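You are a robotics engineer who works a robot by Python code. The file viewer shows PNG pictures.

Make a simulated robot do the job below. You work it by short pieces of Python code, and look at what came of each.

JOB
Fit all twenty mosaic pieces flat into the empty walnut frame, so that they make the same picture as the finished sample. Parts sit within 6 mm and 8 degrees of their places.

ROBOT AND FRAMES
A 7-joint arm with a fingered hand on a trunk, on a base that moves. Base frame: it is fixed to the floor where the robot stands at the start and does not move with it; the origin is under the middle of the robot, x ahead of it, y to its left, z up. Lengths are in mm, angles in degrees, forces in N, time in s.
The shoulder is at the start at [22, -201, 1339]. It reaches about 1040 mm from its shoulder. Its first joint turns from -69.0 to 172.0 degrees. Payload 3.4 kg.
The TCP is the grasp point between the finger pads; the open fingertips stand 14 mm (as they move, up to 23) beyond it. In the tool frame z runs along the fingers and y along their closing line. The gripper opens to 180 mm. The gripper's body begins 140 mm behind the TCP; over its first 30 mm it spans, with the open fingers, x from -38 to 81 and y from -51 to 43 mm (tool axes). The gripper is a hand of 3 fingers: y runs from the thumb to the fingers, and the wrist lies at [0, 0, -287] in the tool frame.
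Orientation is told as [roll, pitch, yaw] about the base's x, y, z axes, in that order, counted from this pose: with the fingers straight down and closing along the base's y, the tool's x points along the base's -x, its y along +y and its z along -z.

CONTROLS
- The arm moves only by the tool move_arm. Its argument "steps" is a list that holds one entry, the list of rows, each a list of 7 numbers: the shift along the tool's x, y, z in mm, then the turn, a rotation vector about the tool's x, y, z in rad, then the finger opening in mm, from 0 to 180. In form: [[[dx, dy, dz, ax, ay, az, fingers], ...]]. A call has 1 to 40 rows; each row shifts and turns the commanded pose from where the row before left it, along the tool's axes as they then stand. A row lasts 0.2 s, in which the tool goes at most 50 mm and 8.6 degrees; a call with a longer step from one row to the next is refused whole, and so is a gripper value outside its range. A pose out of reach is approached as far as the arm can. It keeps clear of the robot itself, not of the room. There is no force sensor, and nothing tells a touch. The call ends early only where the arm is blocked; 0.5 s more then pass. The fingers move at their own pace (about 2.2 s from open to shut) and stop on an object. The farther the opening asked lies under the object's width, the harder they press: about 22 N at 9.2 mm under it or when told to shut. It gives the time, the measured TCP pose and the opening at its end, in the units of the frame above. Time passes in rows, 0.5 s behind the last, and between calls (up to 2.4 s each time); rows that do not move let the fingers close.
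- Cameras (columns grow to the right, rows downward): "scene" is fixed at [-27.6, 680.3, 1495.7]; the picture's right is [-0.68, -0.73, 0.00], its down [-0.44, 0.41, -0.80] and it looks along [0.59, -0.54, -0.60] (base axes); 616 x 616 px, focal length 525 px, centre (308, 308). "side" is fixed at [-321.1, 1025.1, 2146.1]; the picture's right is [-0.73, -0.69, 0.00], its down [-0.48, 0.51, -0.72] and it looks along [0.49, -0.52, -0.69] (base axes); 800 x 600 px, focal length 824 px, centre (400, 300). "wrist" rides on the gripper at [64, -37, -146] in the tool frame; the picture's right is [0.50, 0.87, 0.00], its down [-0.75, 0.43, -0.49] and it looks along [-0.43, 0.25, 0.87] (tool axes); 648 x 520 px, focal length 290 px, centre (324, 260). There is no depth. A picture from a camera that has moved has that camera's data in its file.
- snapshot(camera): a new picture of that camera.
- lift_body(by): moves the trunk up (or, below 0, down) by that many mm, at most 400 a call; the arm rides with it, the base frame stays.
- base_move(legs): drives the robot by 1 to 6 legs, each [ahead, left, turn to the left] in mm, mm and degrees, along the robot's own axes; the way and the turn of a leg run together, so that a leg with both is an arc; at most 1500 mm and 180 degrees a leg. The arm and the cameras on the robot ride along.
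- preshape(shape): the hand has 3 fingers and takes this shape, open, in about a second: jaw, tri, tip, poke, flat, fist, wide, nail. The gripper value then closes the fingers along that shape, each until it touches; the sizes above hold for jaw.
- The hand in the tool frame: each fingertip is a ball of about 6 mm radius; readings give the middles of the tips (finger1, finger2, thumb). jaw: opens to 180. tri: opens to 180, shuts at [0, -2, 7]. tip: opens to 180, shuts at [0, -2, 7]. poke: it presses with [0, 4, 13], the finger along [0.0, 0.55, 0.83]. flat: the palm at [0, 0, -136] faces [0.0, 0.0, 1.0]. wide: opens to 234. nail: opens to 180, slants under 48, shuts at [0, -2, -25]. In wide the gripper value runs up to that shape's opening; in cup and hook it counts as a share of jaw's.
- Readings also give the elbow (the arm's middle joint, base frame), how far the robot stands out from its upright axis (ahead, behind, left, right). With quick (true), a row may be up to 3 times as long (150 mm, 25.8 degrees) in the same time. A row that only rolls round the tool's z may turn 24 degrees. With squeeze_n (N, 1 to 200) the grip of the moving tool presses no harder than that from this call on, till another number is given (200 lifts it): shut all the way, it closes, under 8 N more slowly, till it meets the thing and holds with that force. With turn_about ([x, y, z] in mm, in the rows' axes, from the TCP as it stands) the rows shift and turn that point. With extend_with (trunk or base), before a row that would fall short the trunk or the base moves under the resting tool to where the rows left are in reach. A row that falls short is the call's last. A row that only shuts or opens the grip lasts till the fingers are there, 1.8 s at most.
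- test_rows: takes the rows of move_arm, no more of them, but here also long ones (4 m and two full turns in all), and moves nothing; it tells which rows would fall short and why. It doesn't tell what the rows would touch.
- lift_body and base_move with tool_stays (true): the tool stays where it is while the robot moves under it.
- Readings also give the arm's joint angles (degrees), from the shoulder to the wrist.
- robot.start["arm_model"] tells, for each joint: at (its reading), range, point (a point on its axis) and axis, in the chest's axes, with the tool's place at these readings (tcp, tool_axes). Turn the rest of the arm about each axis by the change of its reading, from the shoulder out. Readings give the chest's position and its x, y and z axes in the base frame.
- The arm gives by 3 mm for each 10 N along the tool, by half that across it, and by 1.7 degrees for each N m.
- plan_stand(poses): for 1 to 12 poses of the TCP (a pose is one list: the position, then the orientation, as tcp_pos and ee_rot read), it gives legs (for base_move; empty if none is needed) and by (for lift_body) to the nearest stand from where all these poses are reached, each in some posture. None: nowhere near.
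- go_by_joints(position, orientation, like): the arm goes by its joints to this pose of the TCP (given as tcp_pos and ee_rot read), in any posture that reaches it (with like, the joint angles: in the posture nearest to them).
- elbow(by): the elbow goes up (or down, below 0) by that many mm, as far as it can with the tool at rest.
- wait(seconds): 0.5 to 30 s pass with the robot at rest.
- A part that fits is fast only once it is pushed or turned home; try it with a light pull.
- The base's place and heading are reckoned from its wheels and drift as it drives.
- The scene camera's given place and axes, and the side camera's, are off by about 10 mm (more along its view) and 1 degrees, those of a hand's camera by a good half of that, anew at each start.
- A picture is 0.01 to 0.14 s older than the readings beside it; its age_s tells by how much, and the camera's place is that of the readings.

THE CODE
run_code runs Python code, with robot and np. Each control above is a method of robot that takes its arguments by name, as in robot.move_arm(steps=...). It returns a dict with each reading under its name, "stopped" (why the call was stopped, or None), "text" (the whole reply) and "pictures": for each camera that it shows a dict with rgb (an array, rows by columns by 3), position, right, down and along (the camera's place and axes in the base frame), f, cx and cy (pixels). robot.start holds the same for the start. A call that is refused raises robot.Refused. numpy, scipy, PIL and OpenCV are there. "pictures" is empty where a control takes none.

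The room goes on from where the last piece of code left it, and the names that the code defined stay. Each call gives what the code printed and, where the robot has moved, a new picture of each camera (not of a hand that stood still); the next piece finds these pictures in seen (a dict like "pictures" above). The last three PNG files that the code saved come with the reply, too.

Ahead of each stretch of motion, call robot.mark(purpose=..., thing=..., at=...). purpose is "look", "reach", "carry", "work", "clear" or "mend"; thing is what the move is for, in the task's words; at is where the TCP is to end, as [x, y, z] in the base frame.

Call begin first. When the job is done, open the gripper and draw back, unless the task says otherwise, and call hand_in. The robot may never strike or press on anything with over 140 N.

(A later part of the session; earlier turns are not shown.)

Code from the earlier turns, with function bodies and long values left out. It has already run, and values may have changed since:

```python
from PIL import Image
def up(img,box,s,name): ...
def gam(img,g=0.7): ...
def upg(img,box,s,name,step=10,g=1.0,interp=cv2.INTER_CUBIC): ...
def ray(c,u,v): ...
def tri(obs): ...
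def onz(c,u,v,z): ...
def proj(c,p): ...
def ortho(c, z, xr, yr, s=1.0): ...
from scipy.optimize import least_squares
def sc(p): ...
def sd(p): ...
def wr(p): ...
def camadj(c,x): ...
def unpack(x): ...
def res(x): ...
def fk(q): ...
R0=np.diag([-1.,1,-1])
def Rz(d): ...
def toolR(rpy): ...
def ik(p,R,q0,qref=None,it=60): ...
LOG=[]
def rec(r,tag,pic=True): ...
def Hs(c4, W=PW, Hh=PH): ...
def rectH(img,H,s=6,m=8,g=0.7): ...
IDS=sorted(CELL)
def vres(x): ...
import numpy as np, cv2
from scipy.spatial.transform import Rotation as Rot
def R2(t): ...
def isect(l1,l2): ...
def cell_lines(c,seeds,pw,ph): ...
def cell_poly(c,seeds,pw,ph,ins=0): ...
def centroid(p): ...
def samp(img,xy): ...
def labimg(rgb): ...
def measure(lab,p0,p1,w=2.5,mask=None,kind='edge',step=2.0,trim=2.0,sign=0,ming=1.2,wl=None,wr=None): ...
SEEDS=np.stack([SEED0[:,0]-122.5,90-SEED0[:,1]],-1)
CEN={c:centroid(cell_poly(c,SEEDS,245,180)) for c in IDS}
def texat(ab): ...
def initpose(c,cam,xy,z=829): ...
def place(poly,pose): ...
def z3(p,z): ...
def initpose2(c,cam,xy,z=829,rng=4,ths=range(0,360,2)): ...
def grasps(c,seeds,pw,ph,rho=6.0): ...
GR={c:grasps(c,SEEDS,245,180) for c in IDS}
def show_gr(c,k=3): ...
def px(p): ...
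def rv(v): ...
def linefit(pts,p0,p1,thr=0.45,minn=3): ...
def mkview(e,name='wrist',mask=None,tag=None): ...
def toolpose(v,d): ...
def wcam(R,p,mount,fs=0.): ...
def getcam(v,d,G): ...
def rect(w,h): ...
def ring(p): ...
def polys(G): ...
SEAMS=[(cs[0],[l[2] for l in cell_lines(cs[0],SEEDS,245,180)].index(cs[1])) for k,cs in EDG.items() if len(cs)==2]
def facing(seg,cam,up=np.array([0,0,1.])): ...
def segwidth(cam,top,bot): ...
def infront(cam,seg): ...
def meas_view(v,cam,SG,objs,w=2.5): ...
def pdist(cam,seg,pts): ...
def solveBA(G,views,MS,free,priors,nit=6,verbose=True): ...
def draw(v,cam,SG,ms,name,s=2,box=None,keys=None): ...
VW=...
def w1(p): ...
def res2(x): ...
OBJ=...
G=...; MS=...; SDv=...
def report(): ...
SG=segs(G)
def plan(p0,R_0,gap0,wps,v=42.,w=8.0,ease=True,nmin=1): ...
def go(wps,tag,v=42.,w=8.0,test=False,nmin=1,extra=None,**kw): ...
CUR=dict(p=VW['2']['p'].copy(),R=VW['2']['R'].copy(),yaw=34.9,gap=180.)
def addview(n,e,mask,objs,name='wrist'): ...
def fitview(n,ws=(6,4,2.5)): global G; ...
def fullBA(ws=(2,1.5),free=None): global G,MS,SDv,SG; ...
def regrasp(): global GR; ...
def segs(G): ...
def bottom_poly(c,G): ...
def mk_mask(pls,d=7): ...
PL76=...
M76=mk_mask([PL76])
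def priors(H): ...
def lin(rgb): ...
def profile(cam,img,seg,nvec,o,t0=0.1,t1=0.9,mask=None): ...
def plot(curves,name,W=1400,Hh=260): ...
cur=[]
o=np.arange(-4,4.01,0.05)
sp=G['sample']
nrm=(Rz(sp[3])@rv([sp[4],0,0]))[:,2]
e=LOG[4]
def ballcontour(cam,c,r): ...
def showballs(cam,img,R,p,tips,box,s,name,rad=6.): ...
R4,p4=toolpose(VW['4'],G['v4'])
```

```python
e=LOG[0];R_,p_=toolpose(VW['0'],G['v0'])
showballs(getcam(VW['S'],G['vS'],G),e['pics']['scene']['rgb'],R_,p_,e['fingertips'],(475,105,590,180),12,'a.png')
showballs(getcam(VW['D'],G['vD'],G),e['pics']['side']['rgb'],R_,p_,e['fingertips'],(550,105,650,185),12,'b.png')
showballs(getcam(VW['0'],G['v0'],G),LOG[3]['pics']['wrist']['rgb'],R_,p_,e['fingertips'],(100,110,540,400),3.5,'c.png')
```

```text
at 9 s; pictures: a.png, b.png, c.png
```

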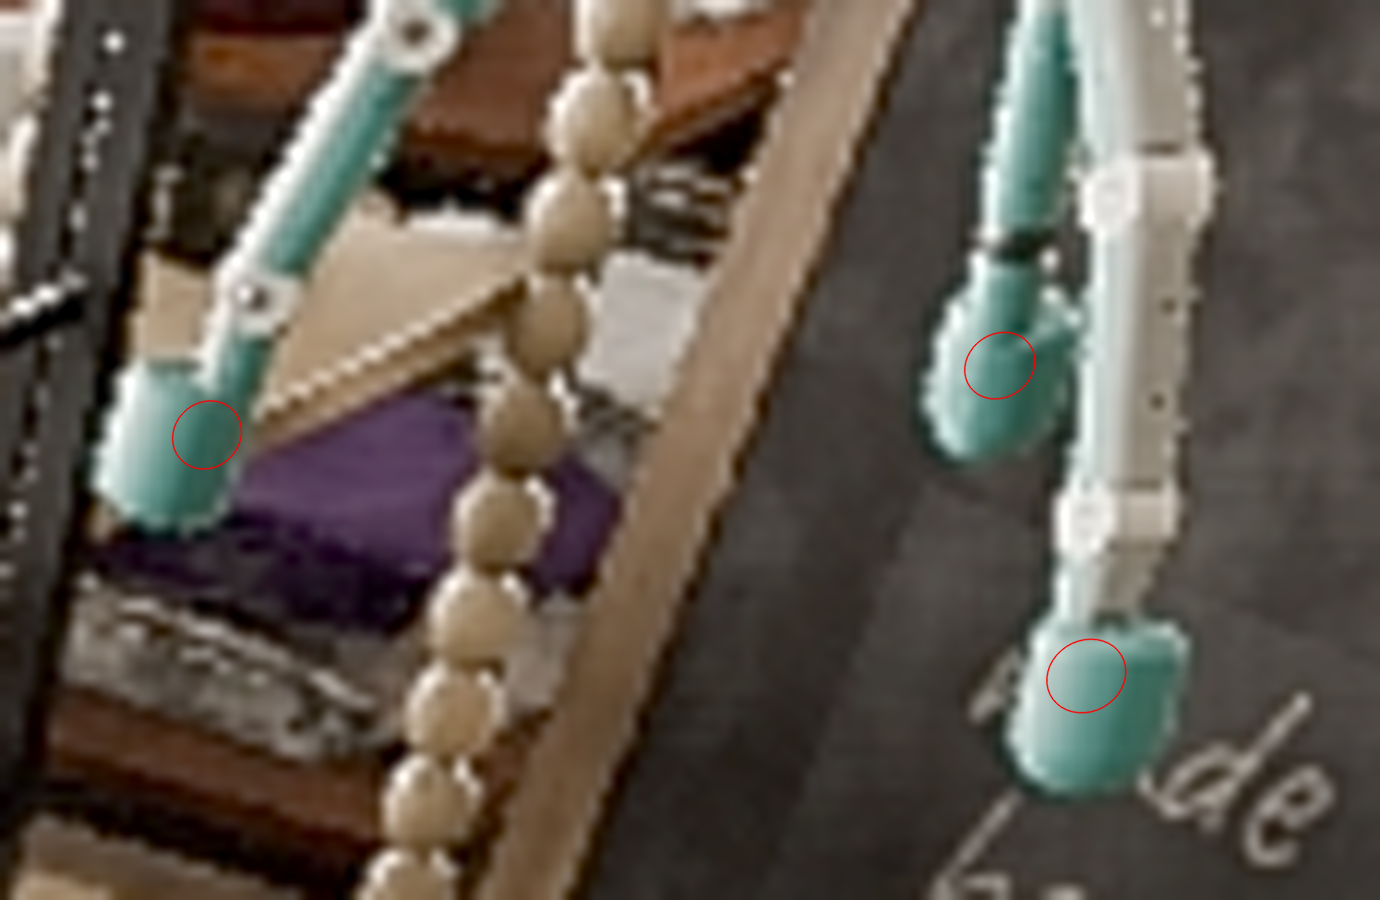

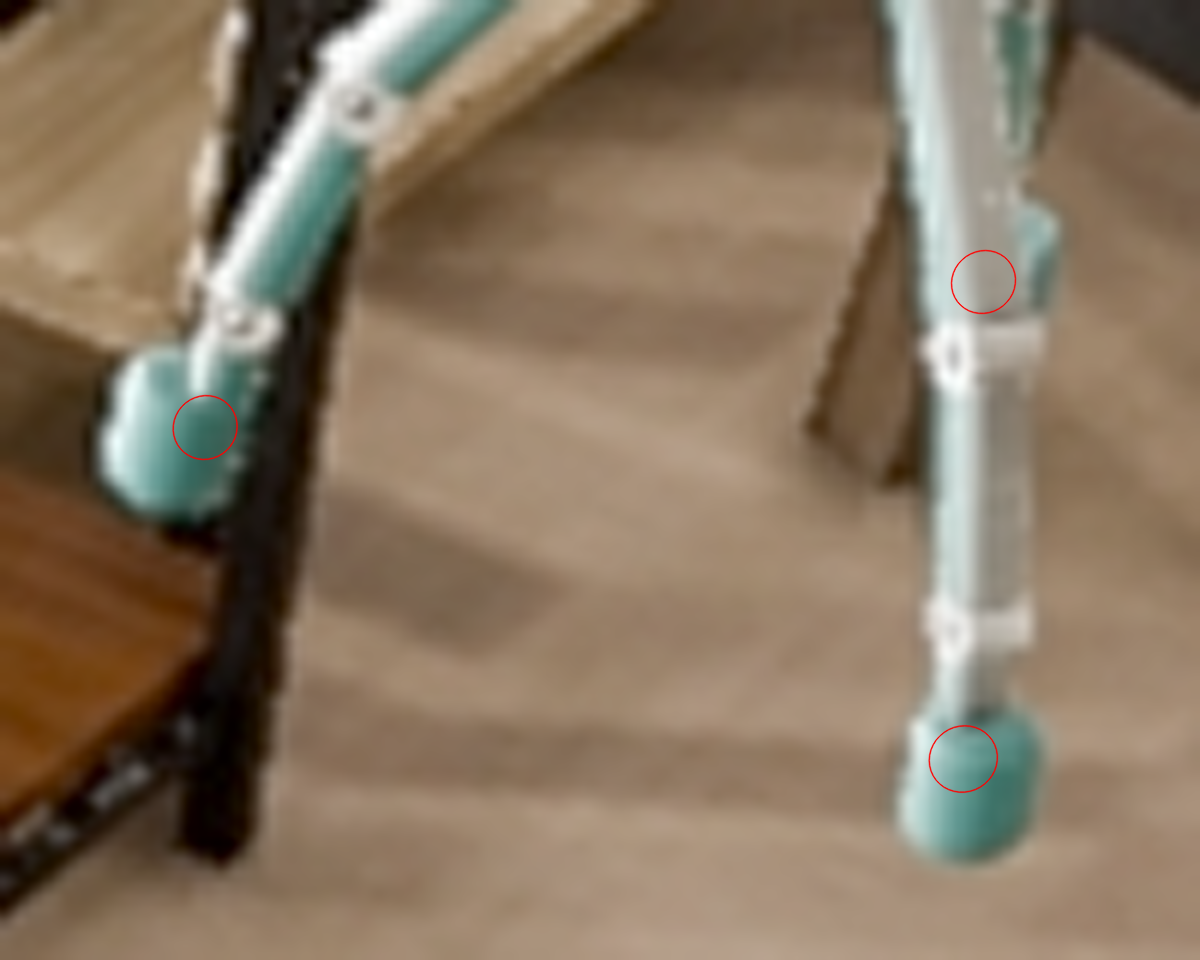

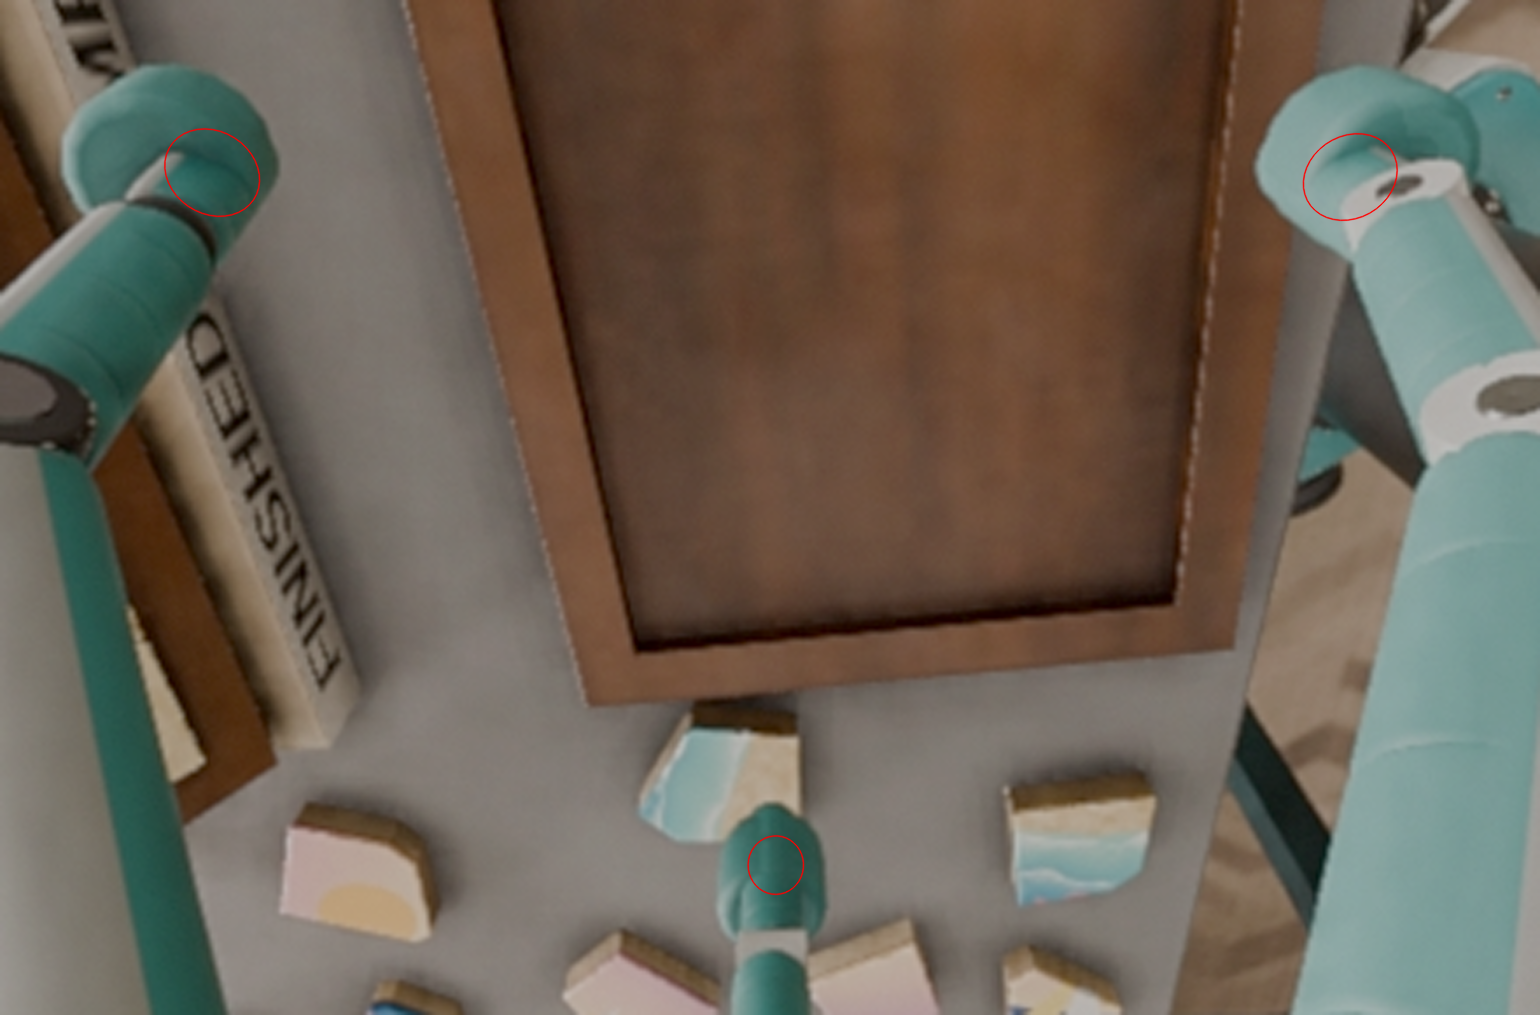

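```python
sil_w={2:[(58,225),(62,190),(85,150),(120,118),(155,105),(210,104),(262,101),(310,112),(350,143),(376,183),(388,225),(396,255),(390,290),(360,318),(300,350),(240,370),(210,377)],
0:[(1372,152),(1350,120),(1310,92),(1270,85),(1200,88),(1150,96),(1105,122),(1072,160),(1058,205),(1047,240),(1047,270),(1065,300),(1100,320),(1150,337),(1200,346),(1260,347),(1310,338)],
1:[(660,1003),(635,990),(617,965),(618,900),(624,840),(640,805),(675,778),(695,755),(722,745),(750,753),(772,775),(803,800),(818,840),(825,900),(826,960),(810,988),(785,1000)]}
sil_s={2:[(215,250),(188,280),(180,315),(195,360),(225,420),(255,452),(295,465),(340,455),(375,437),(386,405),(378,360),(350,300)],
0:[(1040,220),(1070,255),(1072,285),(1050,335),(1020,385),(990,408),(950,416),(900,403),(868,378),(857,340),(870,285),(895,240)],
1:[(635,735),(610,790),(603,830),(620,875),(655,900),(695,908),(740,895),(775,860),(797,810),(795,770),(775,735)]}
FD=np.array([[np.cos(np.radians(a)),np.sin(np.radians(a)),0] for a in (30,150,270)])
def tipsdf(Pt,k,r,par,tz=7.0):
    Rb,hl,re,a,b,tilt,rc,ec,bc=par
    t=np.radians(tilt);ax=np.array([0,0,np.cos(t)])-np.sin(t)*FD[k];ou=np.cos(t)*FD[k]+np.array([0,0,np.sin(t)])
    tip=FD[k]*r+[0,0,tz];q=Pt-(tip+a*ax+b*ou);h=q@ax;rad=np.sqrt(np.maximum((q**2).sum(-1)-h**2,0))
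    d1,d2=rad-Rb+re,np.abs(h)-hl+re
    s1=np.hypot(np.maximum(d1,0),np.maximum(d2,0))+np.minimum(np.maximum(d1,d2),0)-re
    q=Pt-(tip+bc*ou);h=np.clip(q@ax,-12,ec);s2=np.linalg.norm(q-h[...,None]*ax,axis=-1)-rc
    return np.minimum(s1,s2)
camW=getcam(VW['4'],G['v4'],G);camS=getcam(VW['S'],G['vS'],G)
def rays(cam,pts,k):
    out=[]
    for u,v in pts:
        o_,d_=ray(cam,u,v);o_=R4.T@(o_-p4);d_=R4.T@d_;t=(FD[k]*48+[0,0,9]-o_)@d_
        out.append(o_+d_*(t+np.arange(-22,22,0.5))[:,None])
    return np.array(out)
RW={k:rays(camW,np.array(p)/6+[200,160],k) for k,p in sil_w.items()};RS={k:rays(camS,np.array(p)/12+[250,375],k) for k,p in sil_s.items()}
def fres(x):
    r=[tipsdf(RW[k]+[x[9],x[10],0],k,43.8,x[:9]).min(1)/0.25 for k in RW]+[tipsdf(RS[k]+[x[9]+x[11],x[10]+x[12],x[13]],k,43.8,x[:9]).min(1)/0.5 for k in RS]
    return np.r_[np.concatenate(r),x[9:11]/1.0,x[11:14]/0.5]
sol=least_squares(fres,[11.5,11,3,2,5.5,18,6,7,0,0,0,0,0,0],loss='soft_l1');TIP=sol.x[:9];print(sol.x,np.std(sol.fun))
rr,zz_=np.meshgrid(np.arange(30,70,0.05),np.arange(-10,30,0.05))
sd_=tipsdf(rr[...,None]*FD[2]+zz_[...,None]*np.array([0,0,1]),2,43.8,TIP);ins_=sd_<0
print('lowest z',zz_[ins_].max(),'at r',rr[ins_][zz_[ins_].argmax()],'innermost r',rr[ins_].min(),'at z',zz_[ins_&(rr<rr[ins_].min()+0.01)].mean())
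for z in range(0,26,2):
    m=ins_&(np.abs(zz_-z)<0.03)
    if m.any(): print(z,rr[m].min().round(1),rr[m].max().round(1))
Image.fromarray((255*(~ins_)).astype(np.uint8)).save('a.png')
```

```text
[11.85 12.19  5.62 -0.22 11.85 32.11  7.14  8.77  7.13  1.16  0.48 -0.39 -0.53  0.31] 2.327944198391002
lowest z 27.600000000000534 at r 55.30000000000036 innermost r 38.05000000000011 at z 18.200000000000404
0 48.2 63.3
2 47.0 63.2
4 45.7 62.5
6 44.5 65.6
8 43.2 67.6
10 41.9 68.3
12 40.7 68.2
14 39.4 67.4
16 38.4 66.1
18 38.1 64.9
20 38.3 63.6
22 39.2 62.4
24 41.0 61.1
at 9 s; pictures: a.png
```

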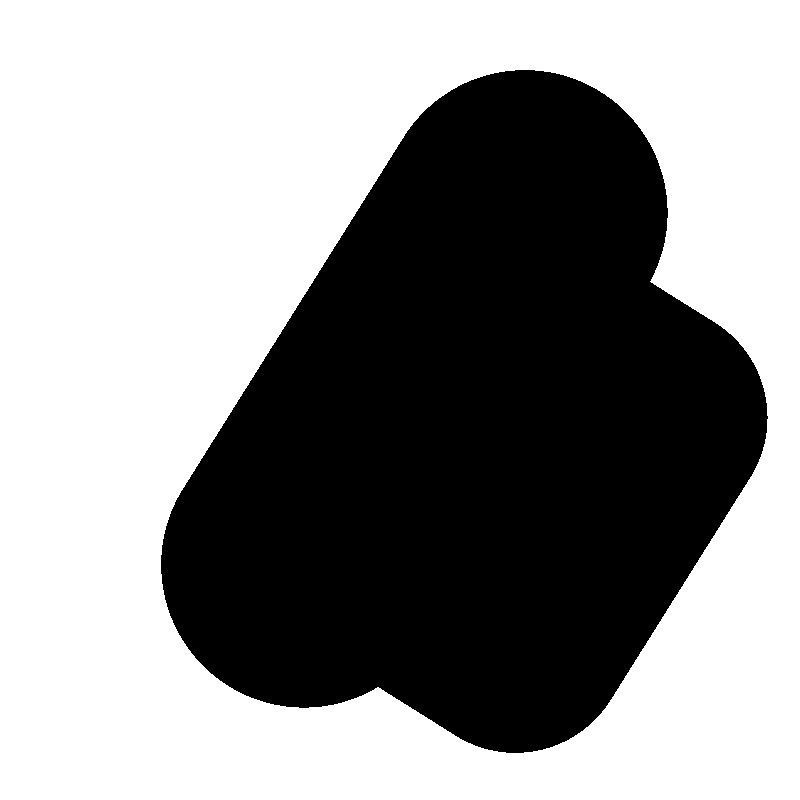

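```python
def meas_view(v,cam,SG,objs,w=2.5):
    out=[]
    def add(key,i,ww,scale=1.,**kw):
        sg=SG[key][i]
        if not infront(cam,sg): return
        a=proj(cam,sg);pts,_=measure(v['lab'],a[0],a[1],ww,v['mask'],**kw);lf=linefit(pts,a[0],a[1],minn=3 if kw.get('kind','edge')=='edge' else 5)
        if lf: out.append((key,i,lf[0],lf[1]*scale,lf[2]))
    for ob in objs:
        if ob in IDS:
            for i,sg in enumerate(SG['t'+ob]):
                if not infront(cam,sg): continue
                if facing(sg,cam)>0:
                    sw=segwidth(cam,sg,SG['b'+ob][i])
                    if sw>3.5:
                        add('t'+ob,i,min(w,sw/2),1.3); add('b'+ob,i,min(w,sw/2),3)
                    elif sw>1.5: add('t'+ob,i,min(w,2),2.2,sign=-1)
                    elif sw<0.4: add('t'+ob,i,w,1.3)
                else: add('t'+ob,i,w)
        elif ob=='frame':
            for i in range(4):
                sg=SG['fi'][i]
                if infront(cam,sg):
                    add('fi',i,w,1.3,ming=0.6,sign=1)
                    if facing(sg,cam)<0 and segwidth(cam,sg,SG['ff'][i])>3: add('ff',i,1.5,5,ming=0.5)
                sg=SG['fo'][i]
                if infront(cam,sg):
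                    if facing(sg,cam)>0:
                        sw=segwidth(cam,sg,SG['fb'][i])
                        if sw>3: add('fo',i,min(w,sw/2),2,ming=0.6); add('fb',i,min(w,sw/2),3,ming=0.5)
                    else: add('fo',i,w,1.3,ming=0.6)
        elif ob=='sample':
            for i in range(4): add('so',i,w,1.5)
            if v['kind']=='wrist':
                for i in range(len(SEAMS)): add('ss',i,min(w,1.5),1.8,kind='ridge',ming=0.5)
    return out
fullBA((2.5,1.5))
def sync(n):
    R,p=toolpose(VW[n],G['v'+n]);eu=Rot.from_matrix(R@R0.T).as_euler('xyz',degrees=True)
    CUR.update(p=p,R=R,yaw=CUR['yaw']+(eu[2]-CUR['yaw']+180)%360-180);print('sync',p,eu)
sync('4');regrasp()
g=GR['34'][0];pp=G['p34'];ctr=place(g['c'][None],pp)[0];print(pp,ctr,g['phi'])
e=go([(ctr[0],ctr[1],G['z'][0]+29,113,76)],'down 34',v=18)
n=str(len(LOG)-1);addview(n,e,M76,['frame','34','12','03','02','20','33']);fitview(n,(4,2.5,1.5));sync(n)
```

```text
n 1098 med 0.48 out 0.035 prior 14.3
n 1108 med 0.48 out 0.026 prior 14.7
mount [ 1.57 -1.62 -1.57 -0.4   0.29 -0.38] +- [0.69 0.7  3.49 0.04 0.04 0.15]
fs [0.] +- [0.]
pic [250.54 184.4 ] +- [0.45 0.35]
ins [0.1] +- [0.03]
z [810.54  14.06  19.1   11.77] +- [3.59 0.22 0.24 0.48]
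frame [460.    58.37 -83.53] +- [0.52 0.57 0.15]
fdim [250.97 184.69 294.01 227.74] +- [0.43 0.33 0.51 0.41]
sample [730.17  82.94 948.83 -85.06  54.95   0.08] +- [0.82 1.11 3.54 0.16 0.1  0.06]
S [-13.53   1.39  -4.4   -0.32   0.19  -0.96] 117
D [ 5.8   8.38 -5.3   0.14 -0.43 -0.62] 100
0 [-1.55 -4.36 -0.12 -0.03  0.08 -0.16] 71
1 [ 0.77 -1.29 -0.2  -0.01  0.03 -0.06] 85
2 [-0.03  0.08  0.26 -0.02  0.01 -0.05] 84
3 [ 0.02 -0.01 -0.14  0.07 -0.02  0.03] 66
4 [ 0.03 -0.03  0.22  0.03  0.05  0.03] 31
sync [366.7  292.79 873.35] [  0.02  -0.22 112.97]
[364.62 295.25   9.05] [366.4  294.92] 14
5 down 34 t 10.4 pos [366.8, 296.7, 839.6] rot [-0.1, 0.2, 112.9] gap 75.9 stopped None q [32.1, 42.5, -57.7, 122.3, -130.7, 99.7, 76.0]
   rows 4 cmd [366.4  294.92 839.54] 113.0 err [0.4  1.78 0.06] tips [[38.0, 21.8, 7.4], [-37.9, 21.4, 6.8], [-0.1, -43.9, 6.9]] chest z 1337.8
5 [ 0.13 -1.38 -0.49  0.05  0.    0.05]
sync [366.36 295.44 839.52] [ -0.13   0.19 112.97]
at 10 s; pictures: scene, wrist, side
```

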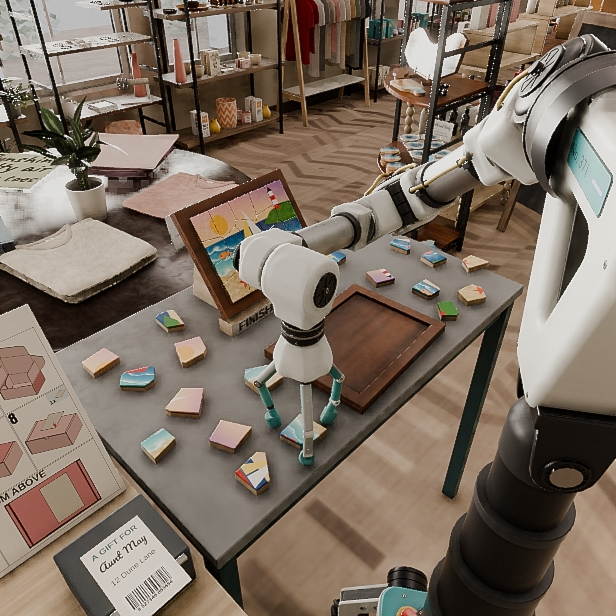

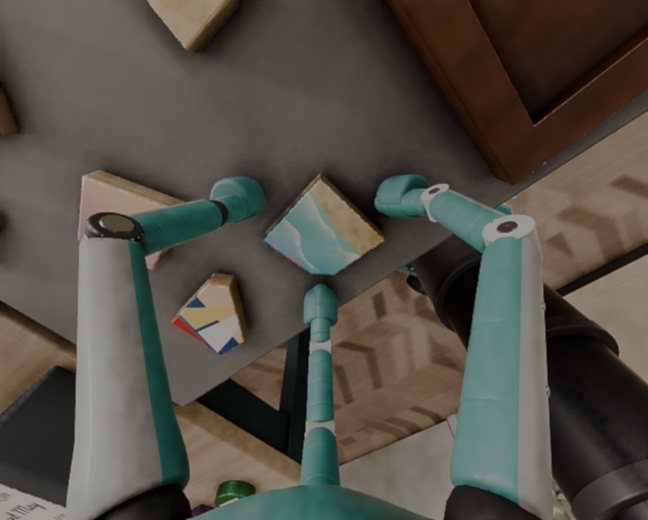

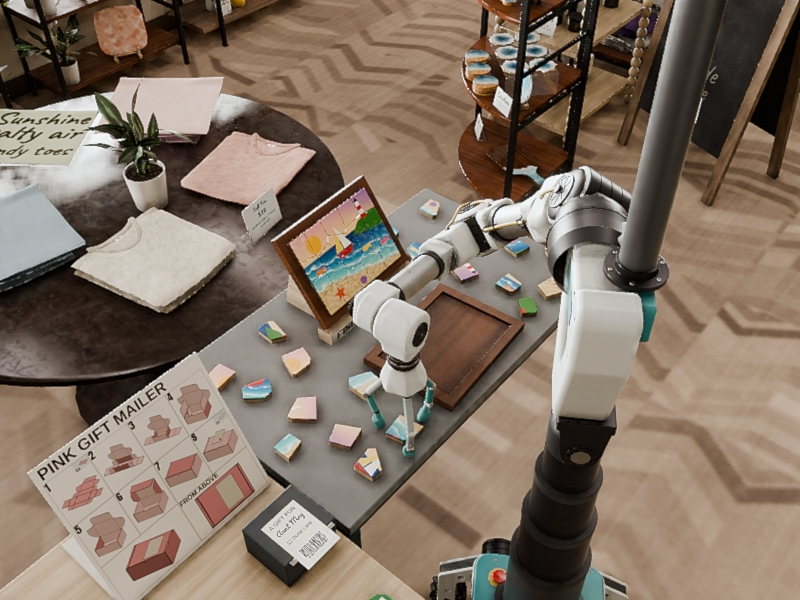

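```python
def step(d,tag,mask,objs,gap=None,ws=(3,2,1.5),**kw):
    gap=CUR['gap'] if gap is None else gap
    rows=[[*[float(x) for x in CUR['R'].T@np.array(d,float)],0,0,0,float(gap)]]
    r=robot.move_arm(steps=[rows],**kw);e=rec(r,tag);CUR['p']=CUR['p']+d;CUR['gap']=gap;e['cmd']=dict(CUR)
    n=str(len(LOG)-1);addview(n,e,mask,objs);fitview(n,ws);R,p=toolpose(VW[n],G['v'+n])
    print('   cmd',CUR['p'],'seen',p,Rot.from_matrix(R@R0.T).as_euler('xyz',degrees=True),'tips',r['fingertips'])
    return e
e=step([0,0,-4.5],'touch1',M76,['frame','34','12','03','02','33'])
upg(e['pics']['wrist']['rgb'],(190,150,450,345),5,'a.png',g=0.6)
```

```text
6 touch1 t 11.0 pos [366.5, 294.4, 835.6] rot [-0.2, 0.2, 112.9] gap 75.9 stopped None q [31.7, 42.6, -57.9, 122.1, -131.1, 99.1, 75.8]
6 [-0.78 -0.52 -0.5   0.09 -0.15  0.08]
   cmd [366.36 295.44 835.02] seen [365.95 294.68 835.18] [ -0.37   0.22 112.98] tips [[38.0, 21.8, 7.4], [-37.9, 21.4, 6.8], [-0.1, -43.9, 6.9]]
at 11 s; pictures: scene, wrist, side, a.png
```

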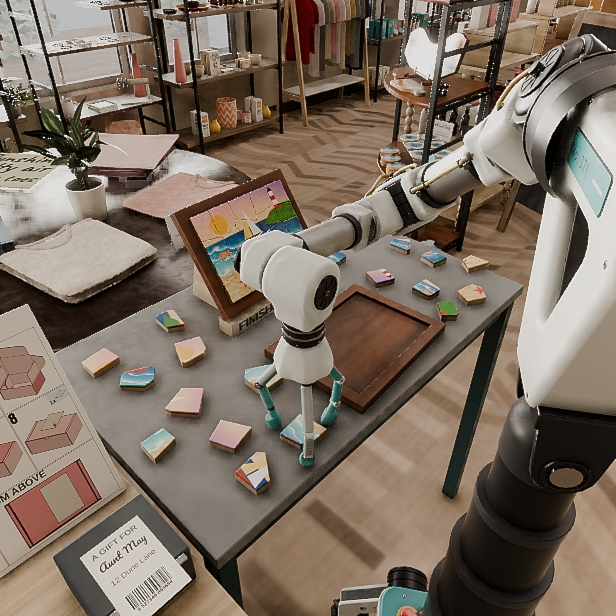

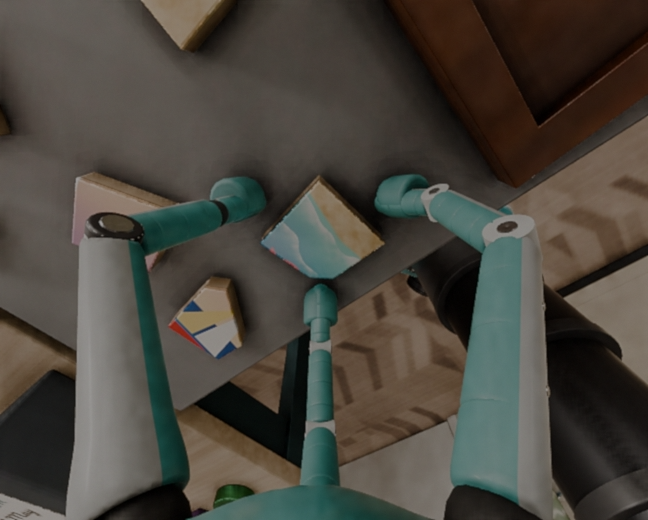

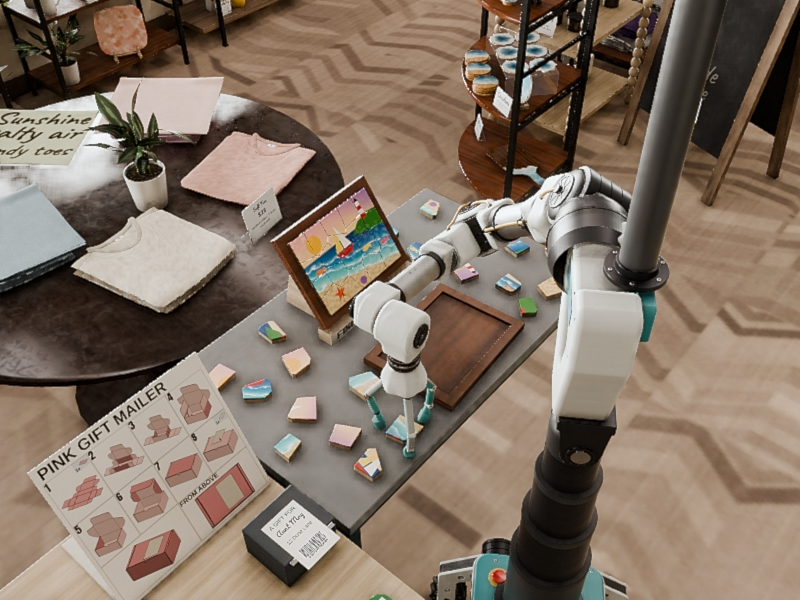

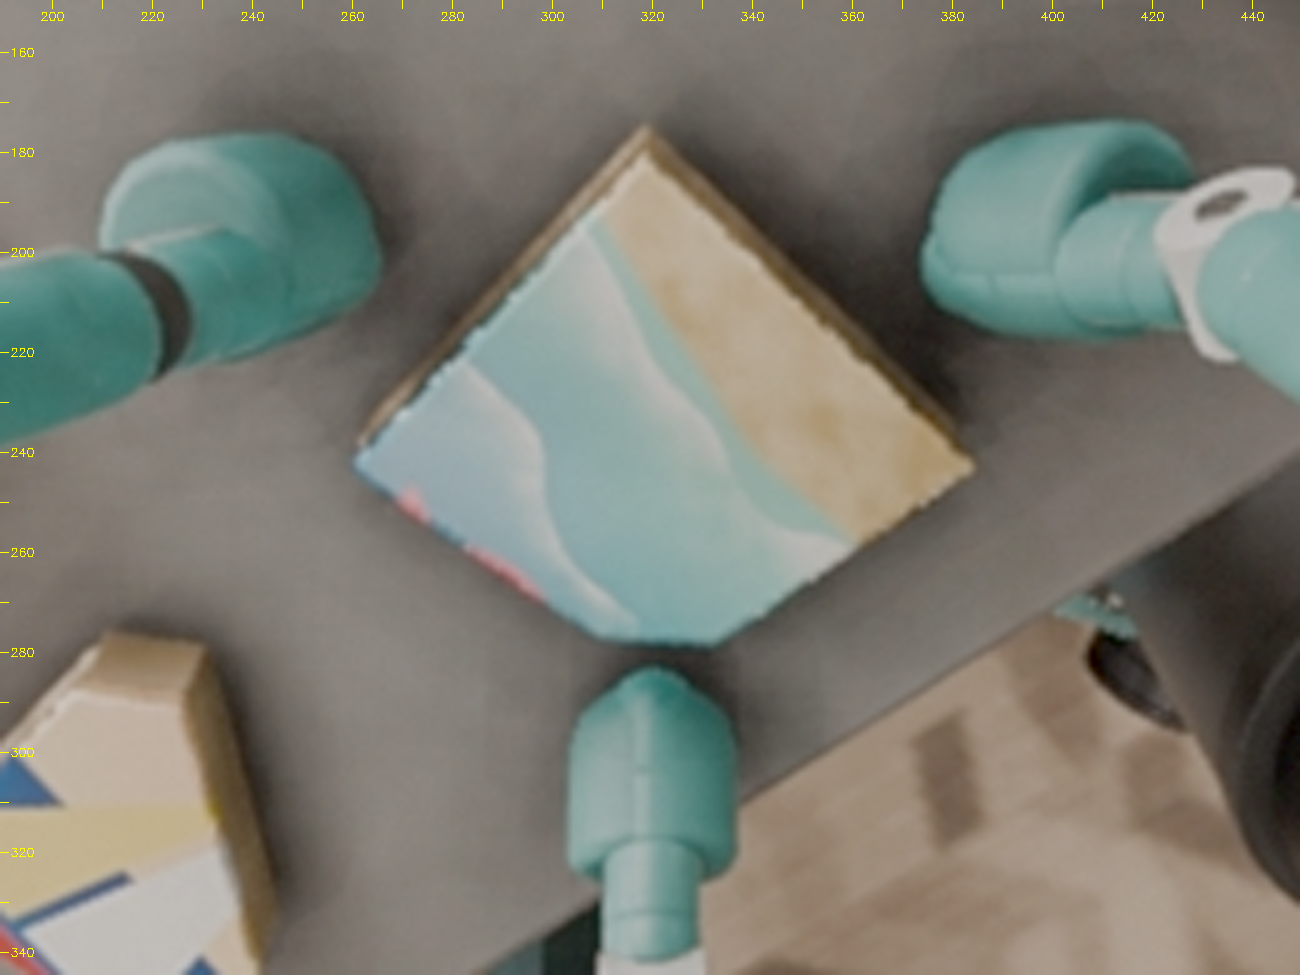

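```python
e=step([0,0,-3.],'touch2',M76,['frame','34','12','03','02','33'])
upg(e['pics']['wrist']['rgb'],(190,150,450,345),5,'a.png',g=0.6)
```

```text
7 touch2 t 11.4 pos [365.8, 296.4, 833.8] rot [-0.1, 0.1, 112.9] gap 75.8 stopped None q [31.6, 42.6, -57.9, 122.0, -131.2, 99.0, 75.8]
7 [ 0.04 -1.88 -0.47  0.07 -0.19  0.07]
   cmd [366.36 295.44 832.02] seen [365.47 295.05 834.23] [ -0.31   0.16 112.99] tips [[38.1, 22.3, 7.2], [-37.9, 21.4, 6.8], [-0.1, -43.9, 6.9]]
at 11 s; pictures: scene, wrist, side, a.png
```

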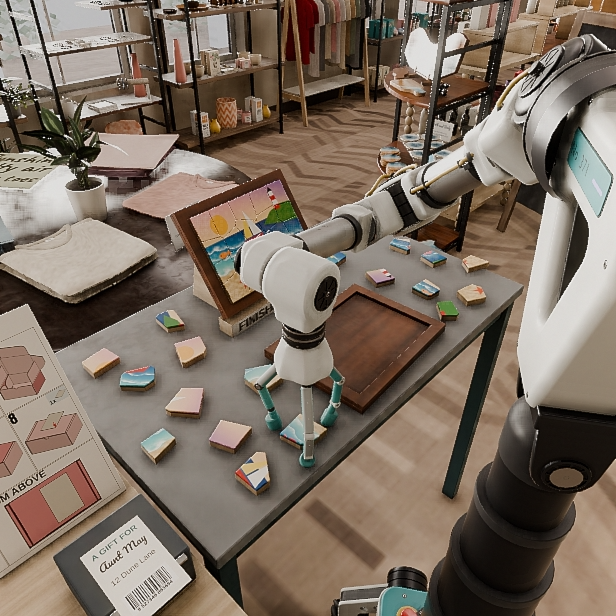

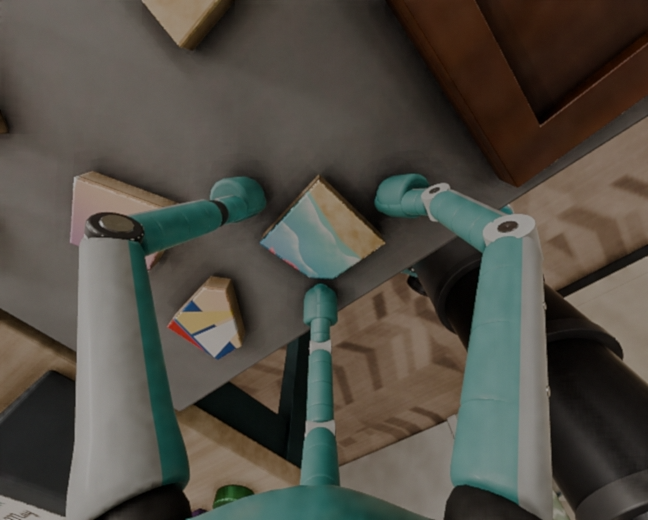

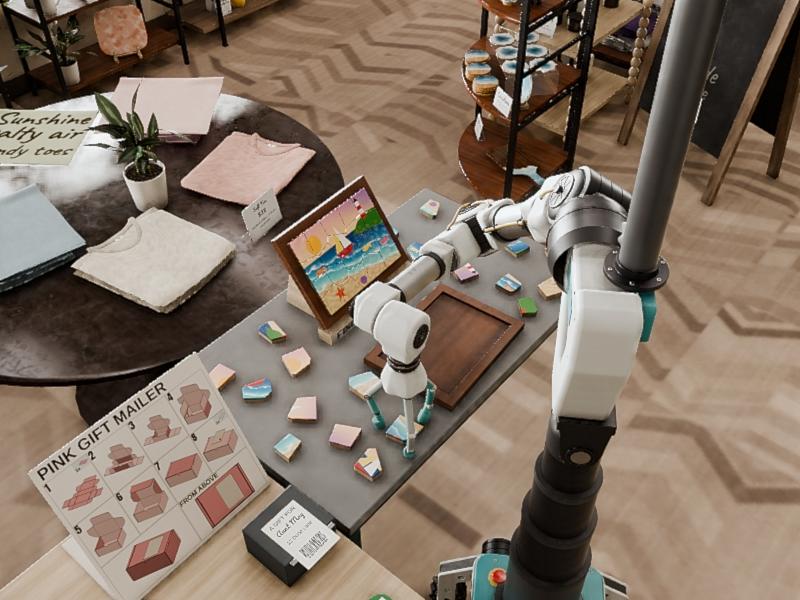

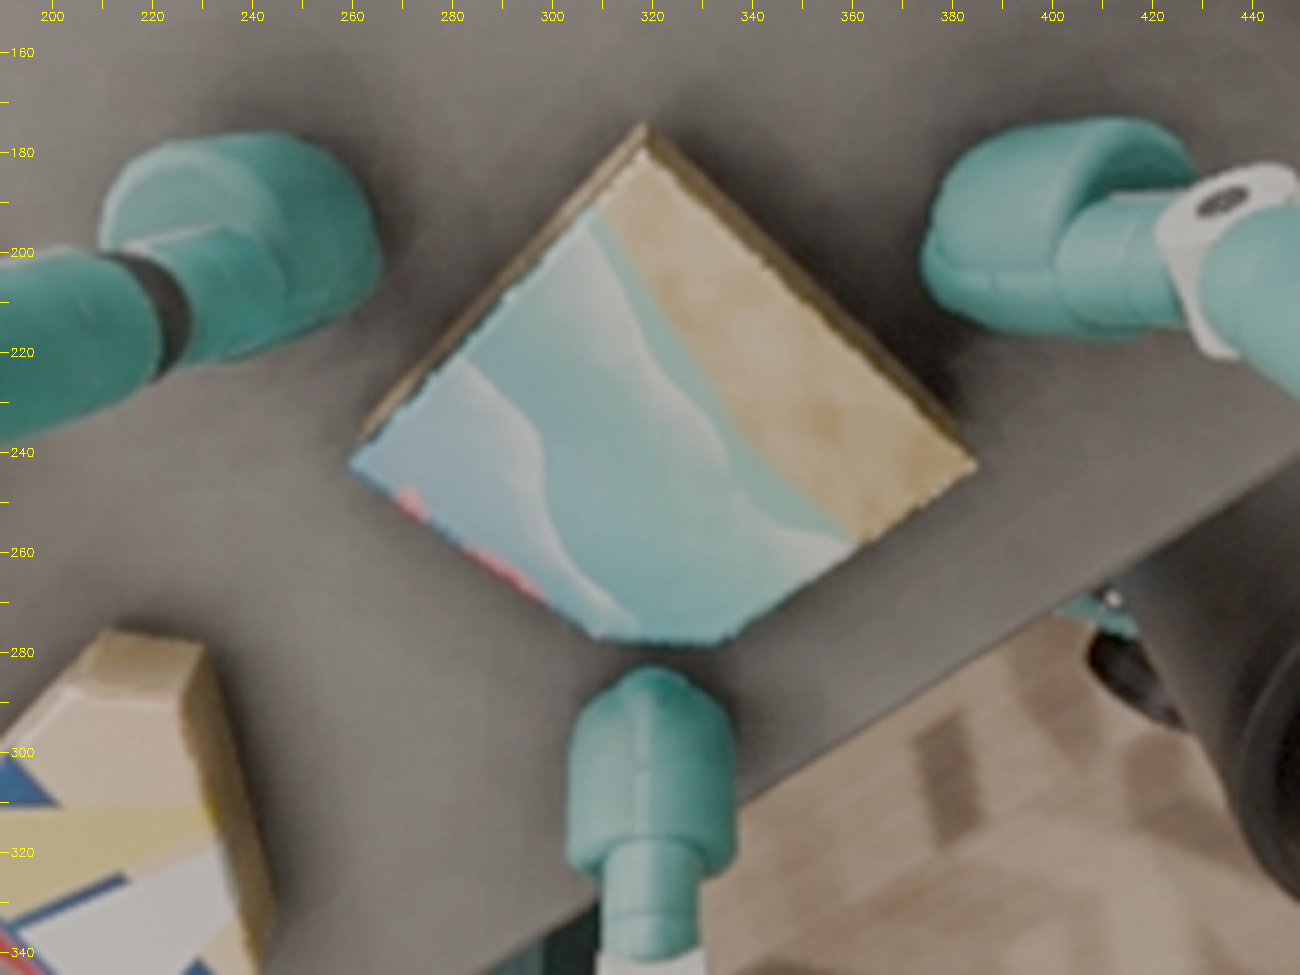

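```python
s=robot.snapshot(camera='wrist');print({k:v for k,v in s.items() if k!='pictures'},s['pictures']['wrist']['age_s'],LOG[7]['pics']['wrist']['age_s'],seen['wrist']['age_s'])
print(s['pictures']['wrist']['position'],LOG[7]['pics']['wrist']['position'],seen['wrist']['position'])
e2=dict(LOG[7]);e2['pics']=s['pictures']
addview('7b',e2,M76,['frame','34','12','03','02','33']);fitview('7b',(3,2,1.5));R,p=toolpose(VW['7b'],G['v7b']);print(p,Rot.from_matrix(R@R0.T).as_euler('xyz',degrees=True))
for k in ('7b',): VW.pop(k);G.pop('v'+k);OBJ.pop(k)
print([round(l['pics']['wrist']['age_s'],3) for l in LOG])
```

```text
{'stopped': None, 'text': 'taken', 'taken': ''} 0.042 0.042 0.042
[423.6 253.3 981.9] [423.6 253.3 981.9] [423.6 253.3 981.9]
7b [ 0.05 -1.86 -0.5   0.06 -0.18  0.07]
[365.48 295.08 834.21] [ -0.3    0.16 112.99]
[0.046, 0.018, 0.024, 0.04, 0.047, 0.02, 0.04, 0.042]
at 11 s; pictures: none, as the robot has not moved
```

```python
camT=wcam(np.eye(3),np.zeros(3),G['mount'])
pts_={2:[(265.9,202),(265,207),(265.3,198)],0:[(373.5,202.5),(374.5,207),(375,196.5),(377,210)],1:[(320,283.1),(314,285.5),(326,285.5)]}
tips=np.array(LOG[6]['fingertips'])
def bres(x):
    r=[]
    for k,ps in pts_.items():
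        c=tips[k]+FD[k]*x[0]+[x[3],x[4],x[1]]
        for u,v in ps:
            o_,d_=ray(camT,u,v);r.append((np.linalg.norm(np.cross(c-o_,d_))-x[2])/0.2)
    return np.r_[r,(x[2]-6)/0.3,x[3]/0.7,x[4]/0.7]
s_=least_squares(bres,[0,10,6,0,0]);print(s_.x,np.sqrt(np.diag(np.linalg.inv(s_.jac.T@s_.jac))),s_.fun)
tp=[tips[k]+FD[k]*s_.x[0]+[s_.x[3],s_.x[4],s_.x[1]] for k in range(3)]
showballs(camT,LOG[6]['pics']['wrist']['rgb'],np.eye(3),np.zeros(3),tp,(200,160,450,345),6,'a.png',s_.x[2])
R_,p_=toolpose(VW['7'],G['v7'])
showballs(getcam(VW['S'],G['vS'],G),seen['scene']['rgb'],R_,p_,tp,(250,395,350,480),12,'b.png',s_.x[2])
for n in '34567': print(n,'cam-told',toolpose(VW[n],G['v'+n])[1]-VW[n]['pc'],'read',toolpose(VW[n],G['v'+n])[1]-VW[n]['pr'])
```

```text
[-0.27 11.18  6.02 -0.54 -1.01] [0.46 1.58 0.25 0.61 0.35] [-1.22 -0.08 -0.56 -0.38  0.5  -0.32  0.69  0.49 -0.59  1.53  0.08 -0.77 -1.45]
3 cam-told [ 0.08  0.16 -0.65] read [-0.05 -0.18  0.37]
4 cam-told [ 0.55 -0.64  0.49] read [-0.5   0.59 -0.05]
5 cam-told [ 0.7  -1.49 -0.9 ] read [-0.44 -1.26 -0.08]
6 cam-told [-1.01 -1.32 -0.58] read [-0.55  0.28 -0.42]
7 cam-told [ 0.41 -2.42 -1.38] read [-0.33 -1.35  0.43]
at 11 s; pictures: a.png, b.png
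```

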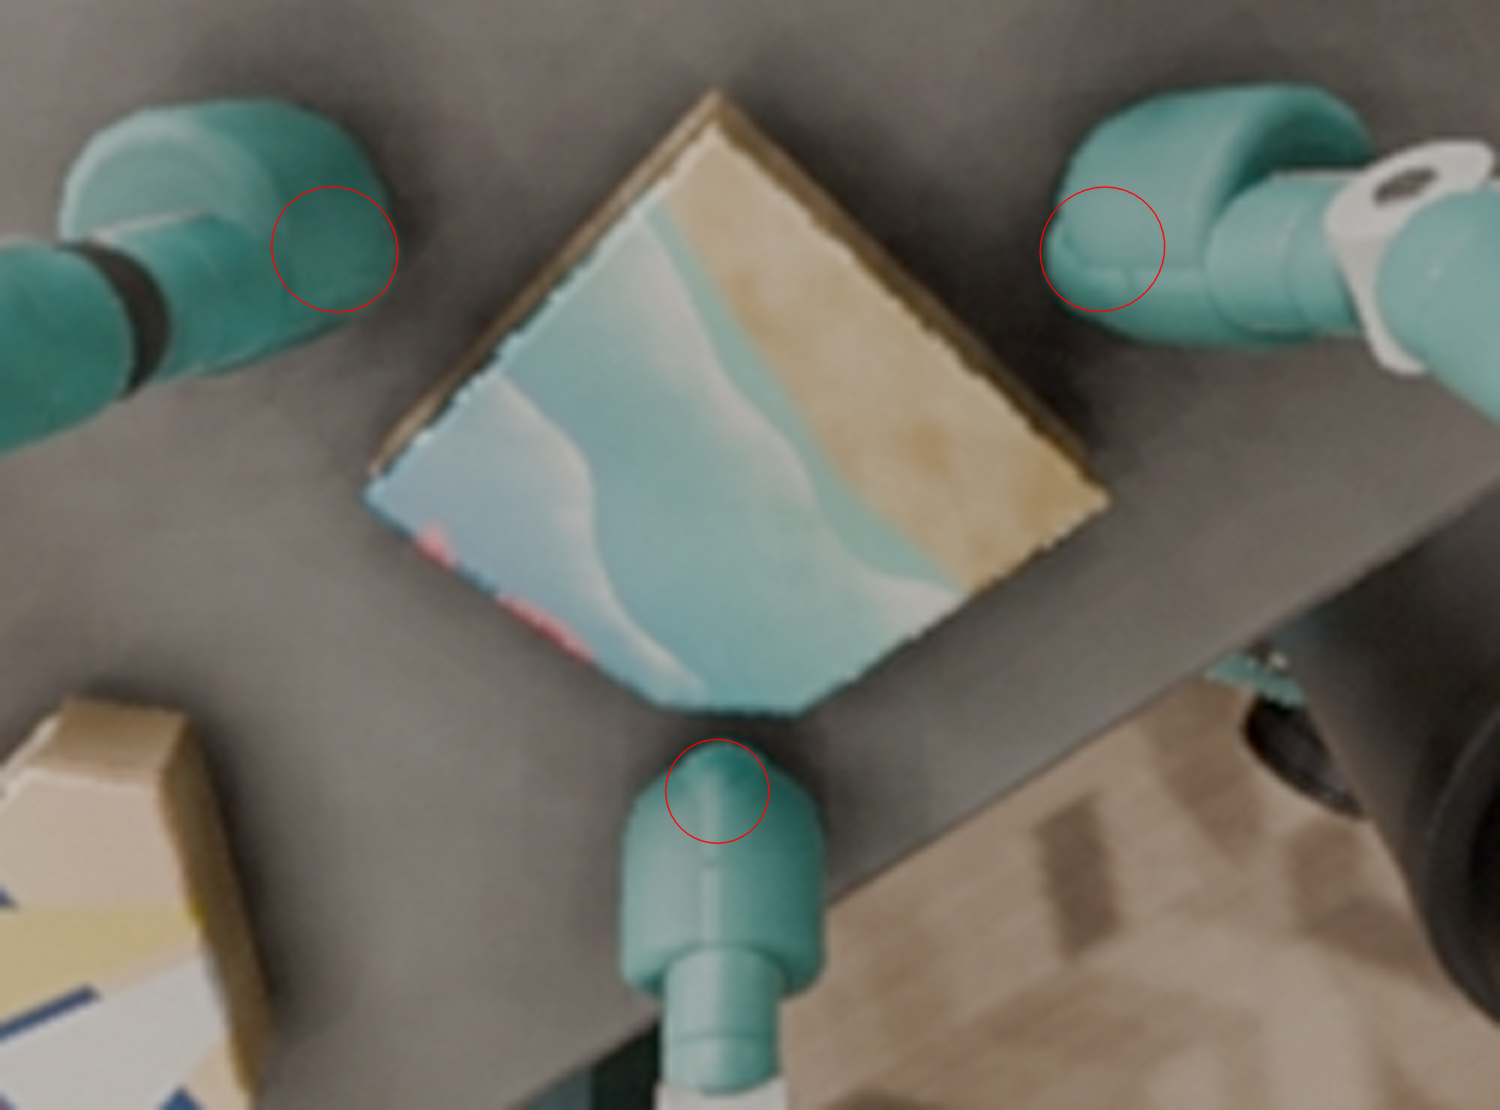

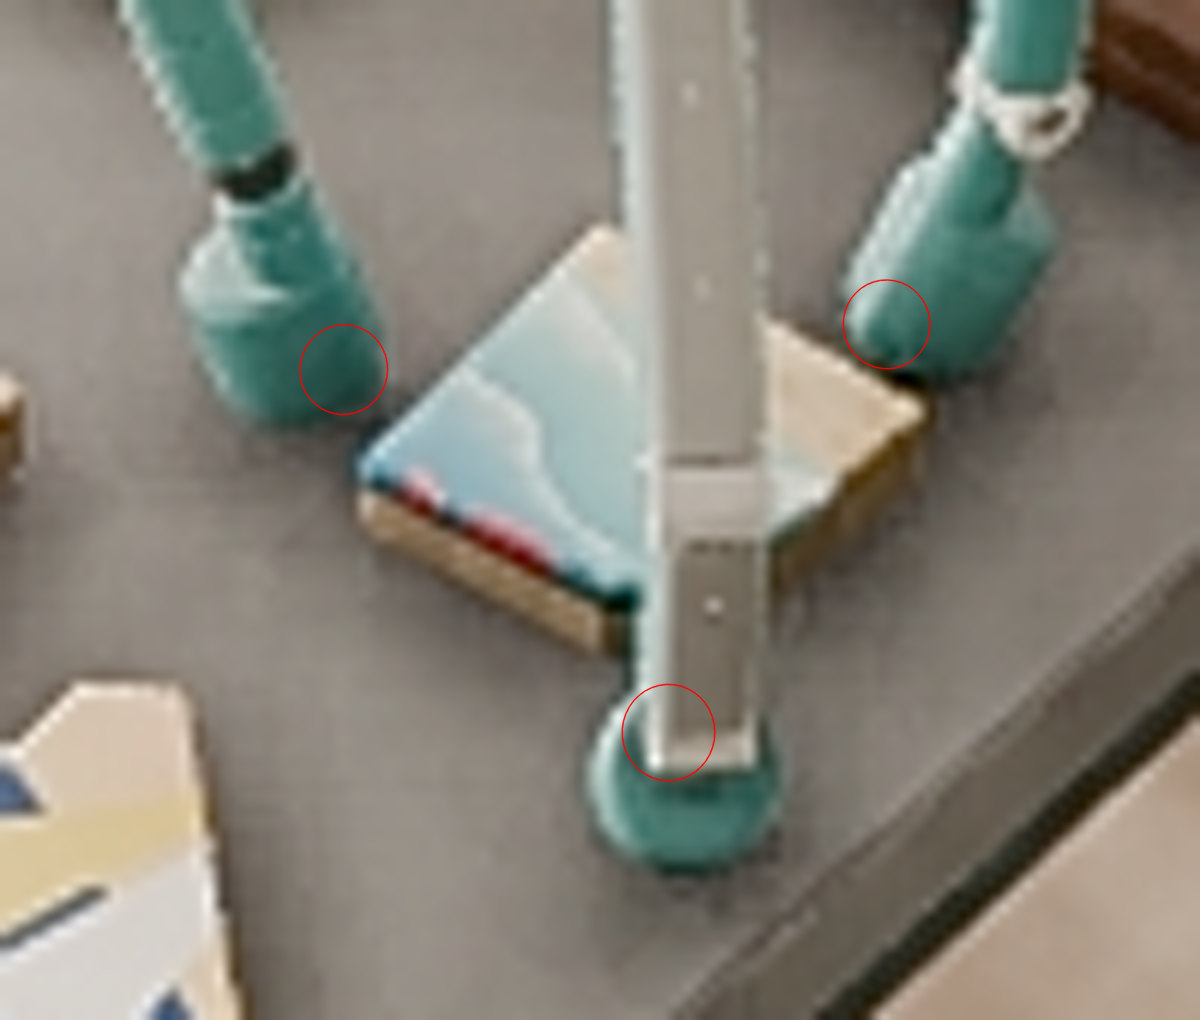

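```python
g=GR['34'][0];pp=G['p34'];ctr=place(g['c'][None],pp)[0];print(ctr,2*(g['r']-6))
e=go([(ctr[0]+0.3,ctr[1]+0.5,839.1,113,76)],'grip 34',v=18,extra=[47],squeeze_n=8)
upg(e['pics']['wrist']['rgb'],(190,150,450,345),5,'a.png',g=0.6)
```

```text
[366.4  294.92] 53.88836019726429
8 grip 34 t 13.1 pos [365.8, 296.1, 839.2] rot [0.0, 0.1, 112.9] gap 49.5 stopped None q [32.0, 42.7, -57.6, 122.3, -130.5, 99.5, 75.8]
   rows 2 cmd [366.7  295.42 839.1 ] 113.0 err [-0.9   0.68  0.1 ] tips [[26.8, 14.9, 7.2], [-27.0, 14.5, 6.5], [-0.5, -29.2, 7.3]] chest z 1337.8
at 13 s; pictures: scene, wrist, side, a.png
```

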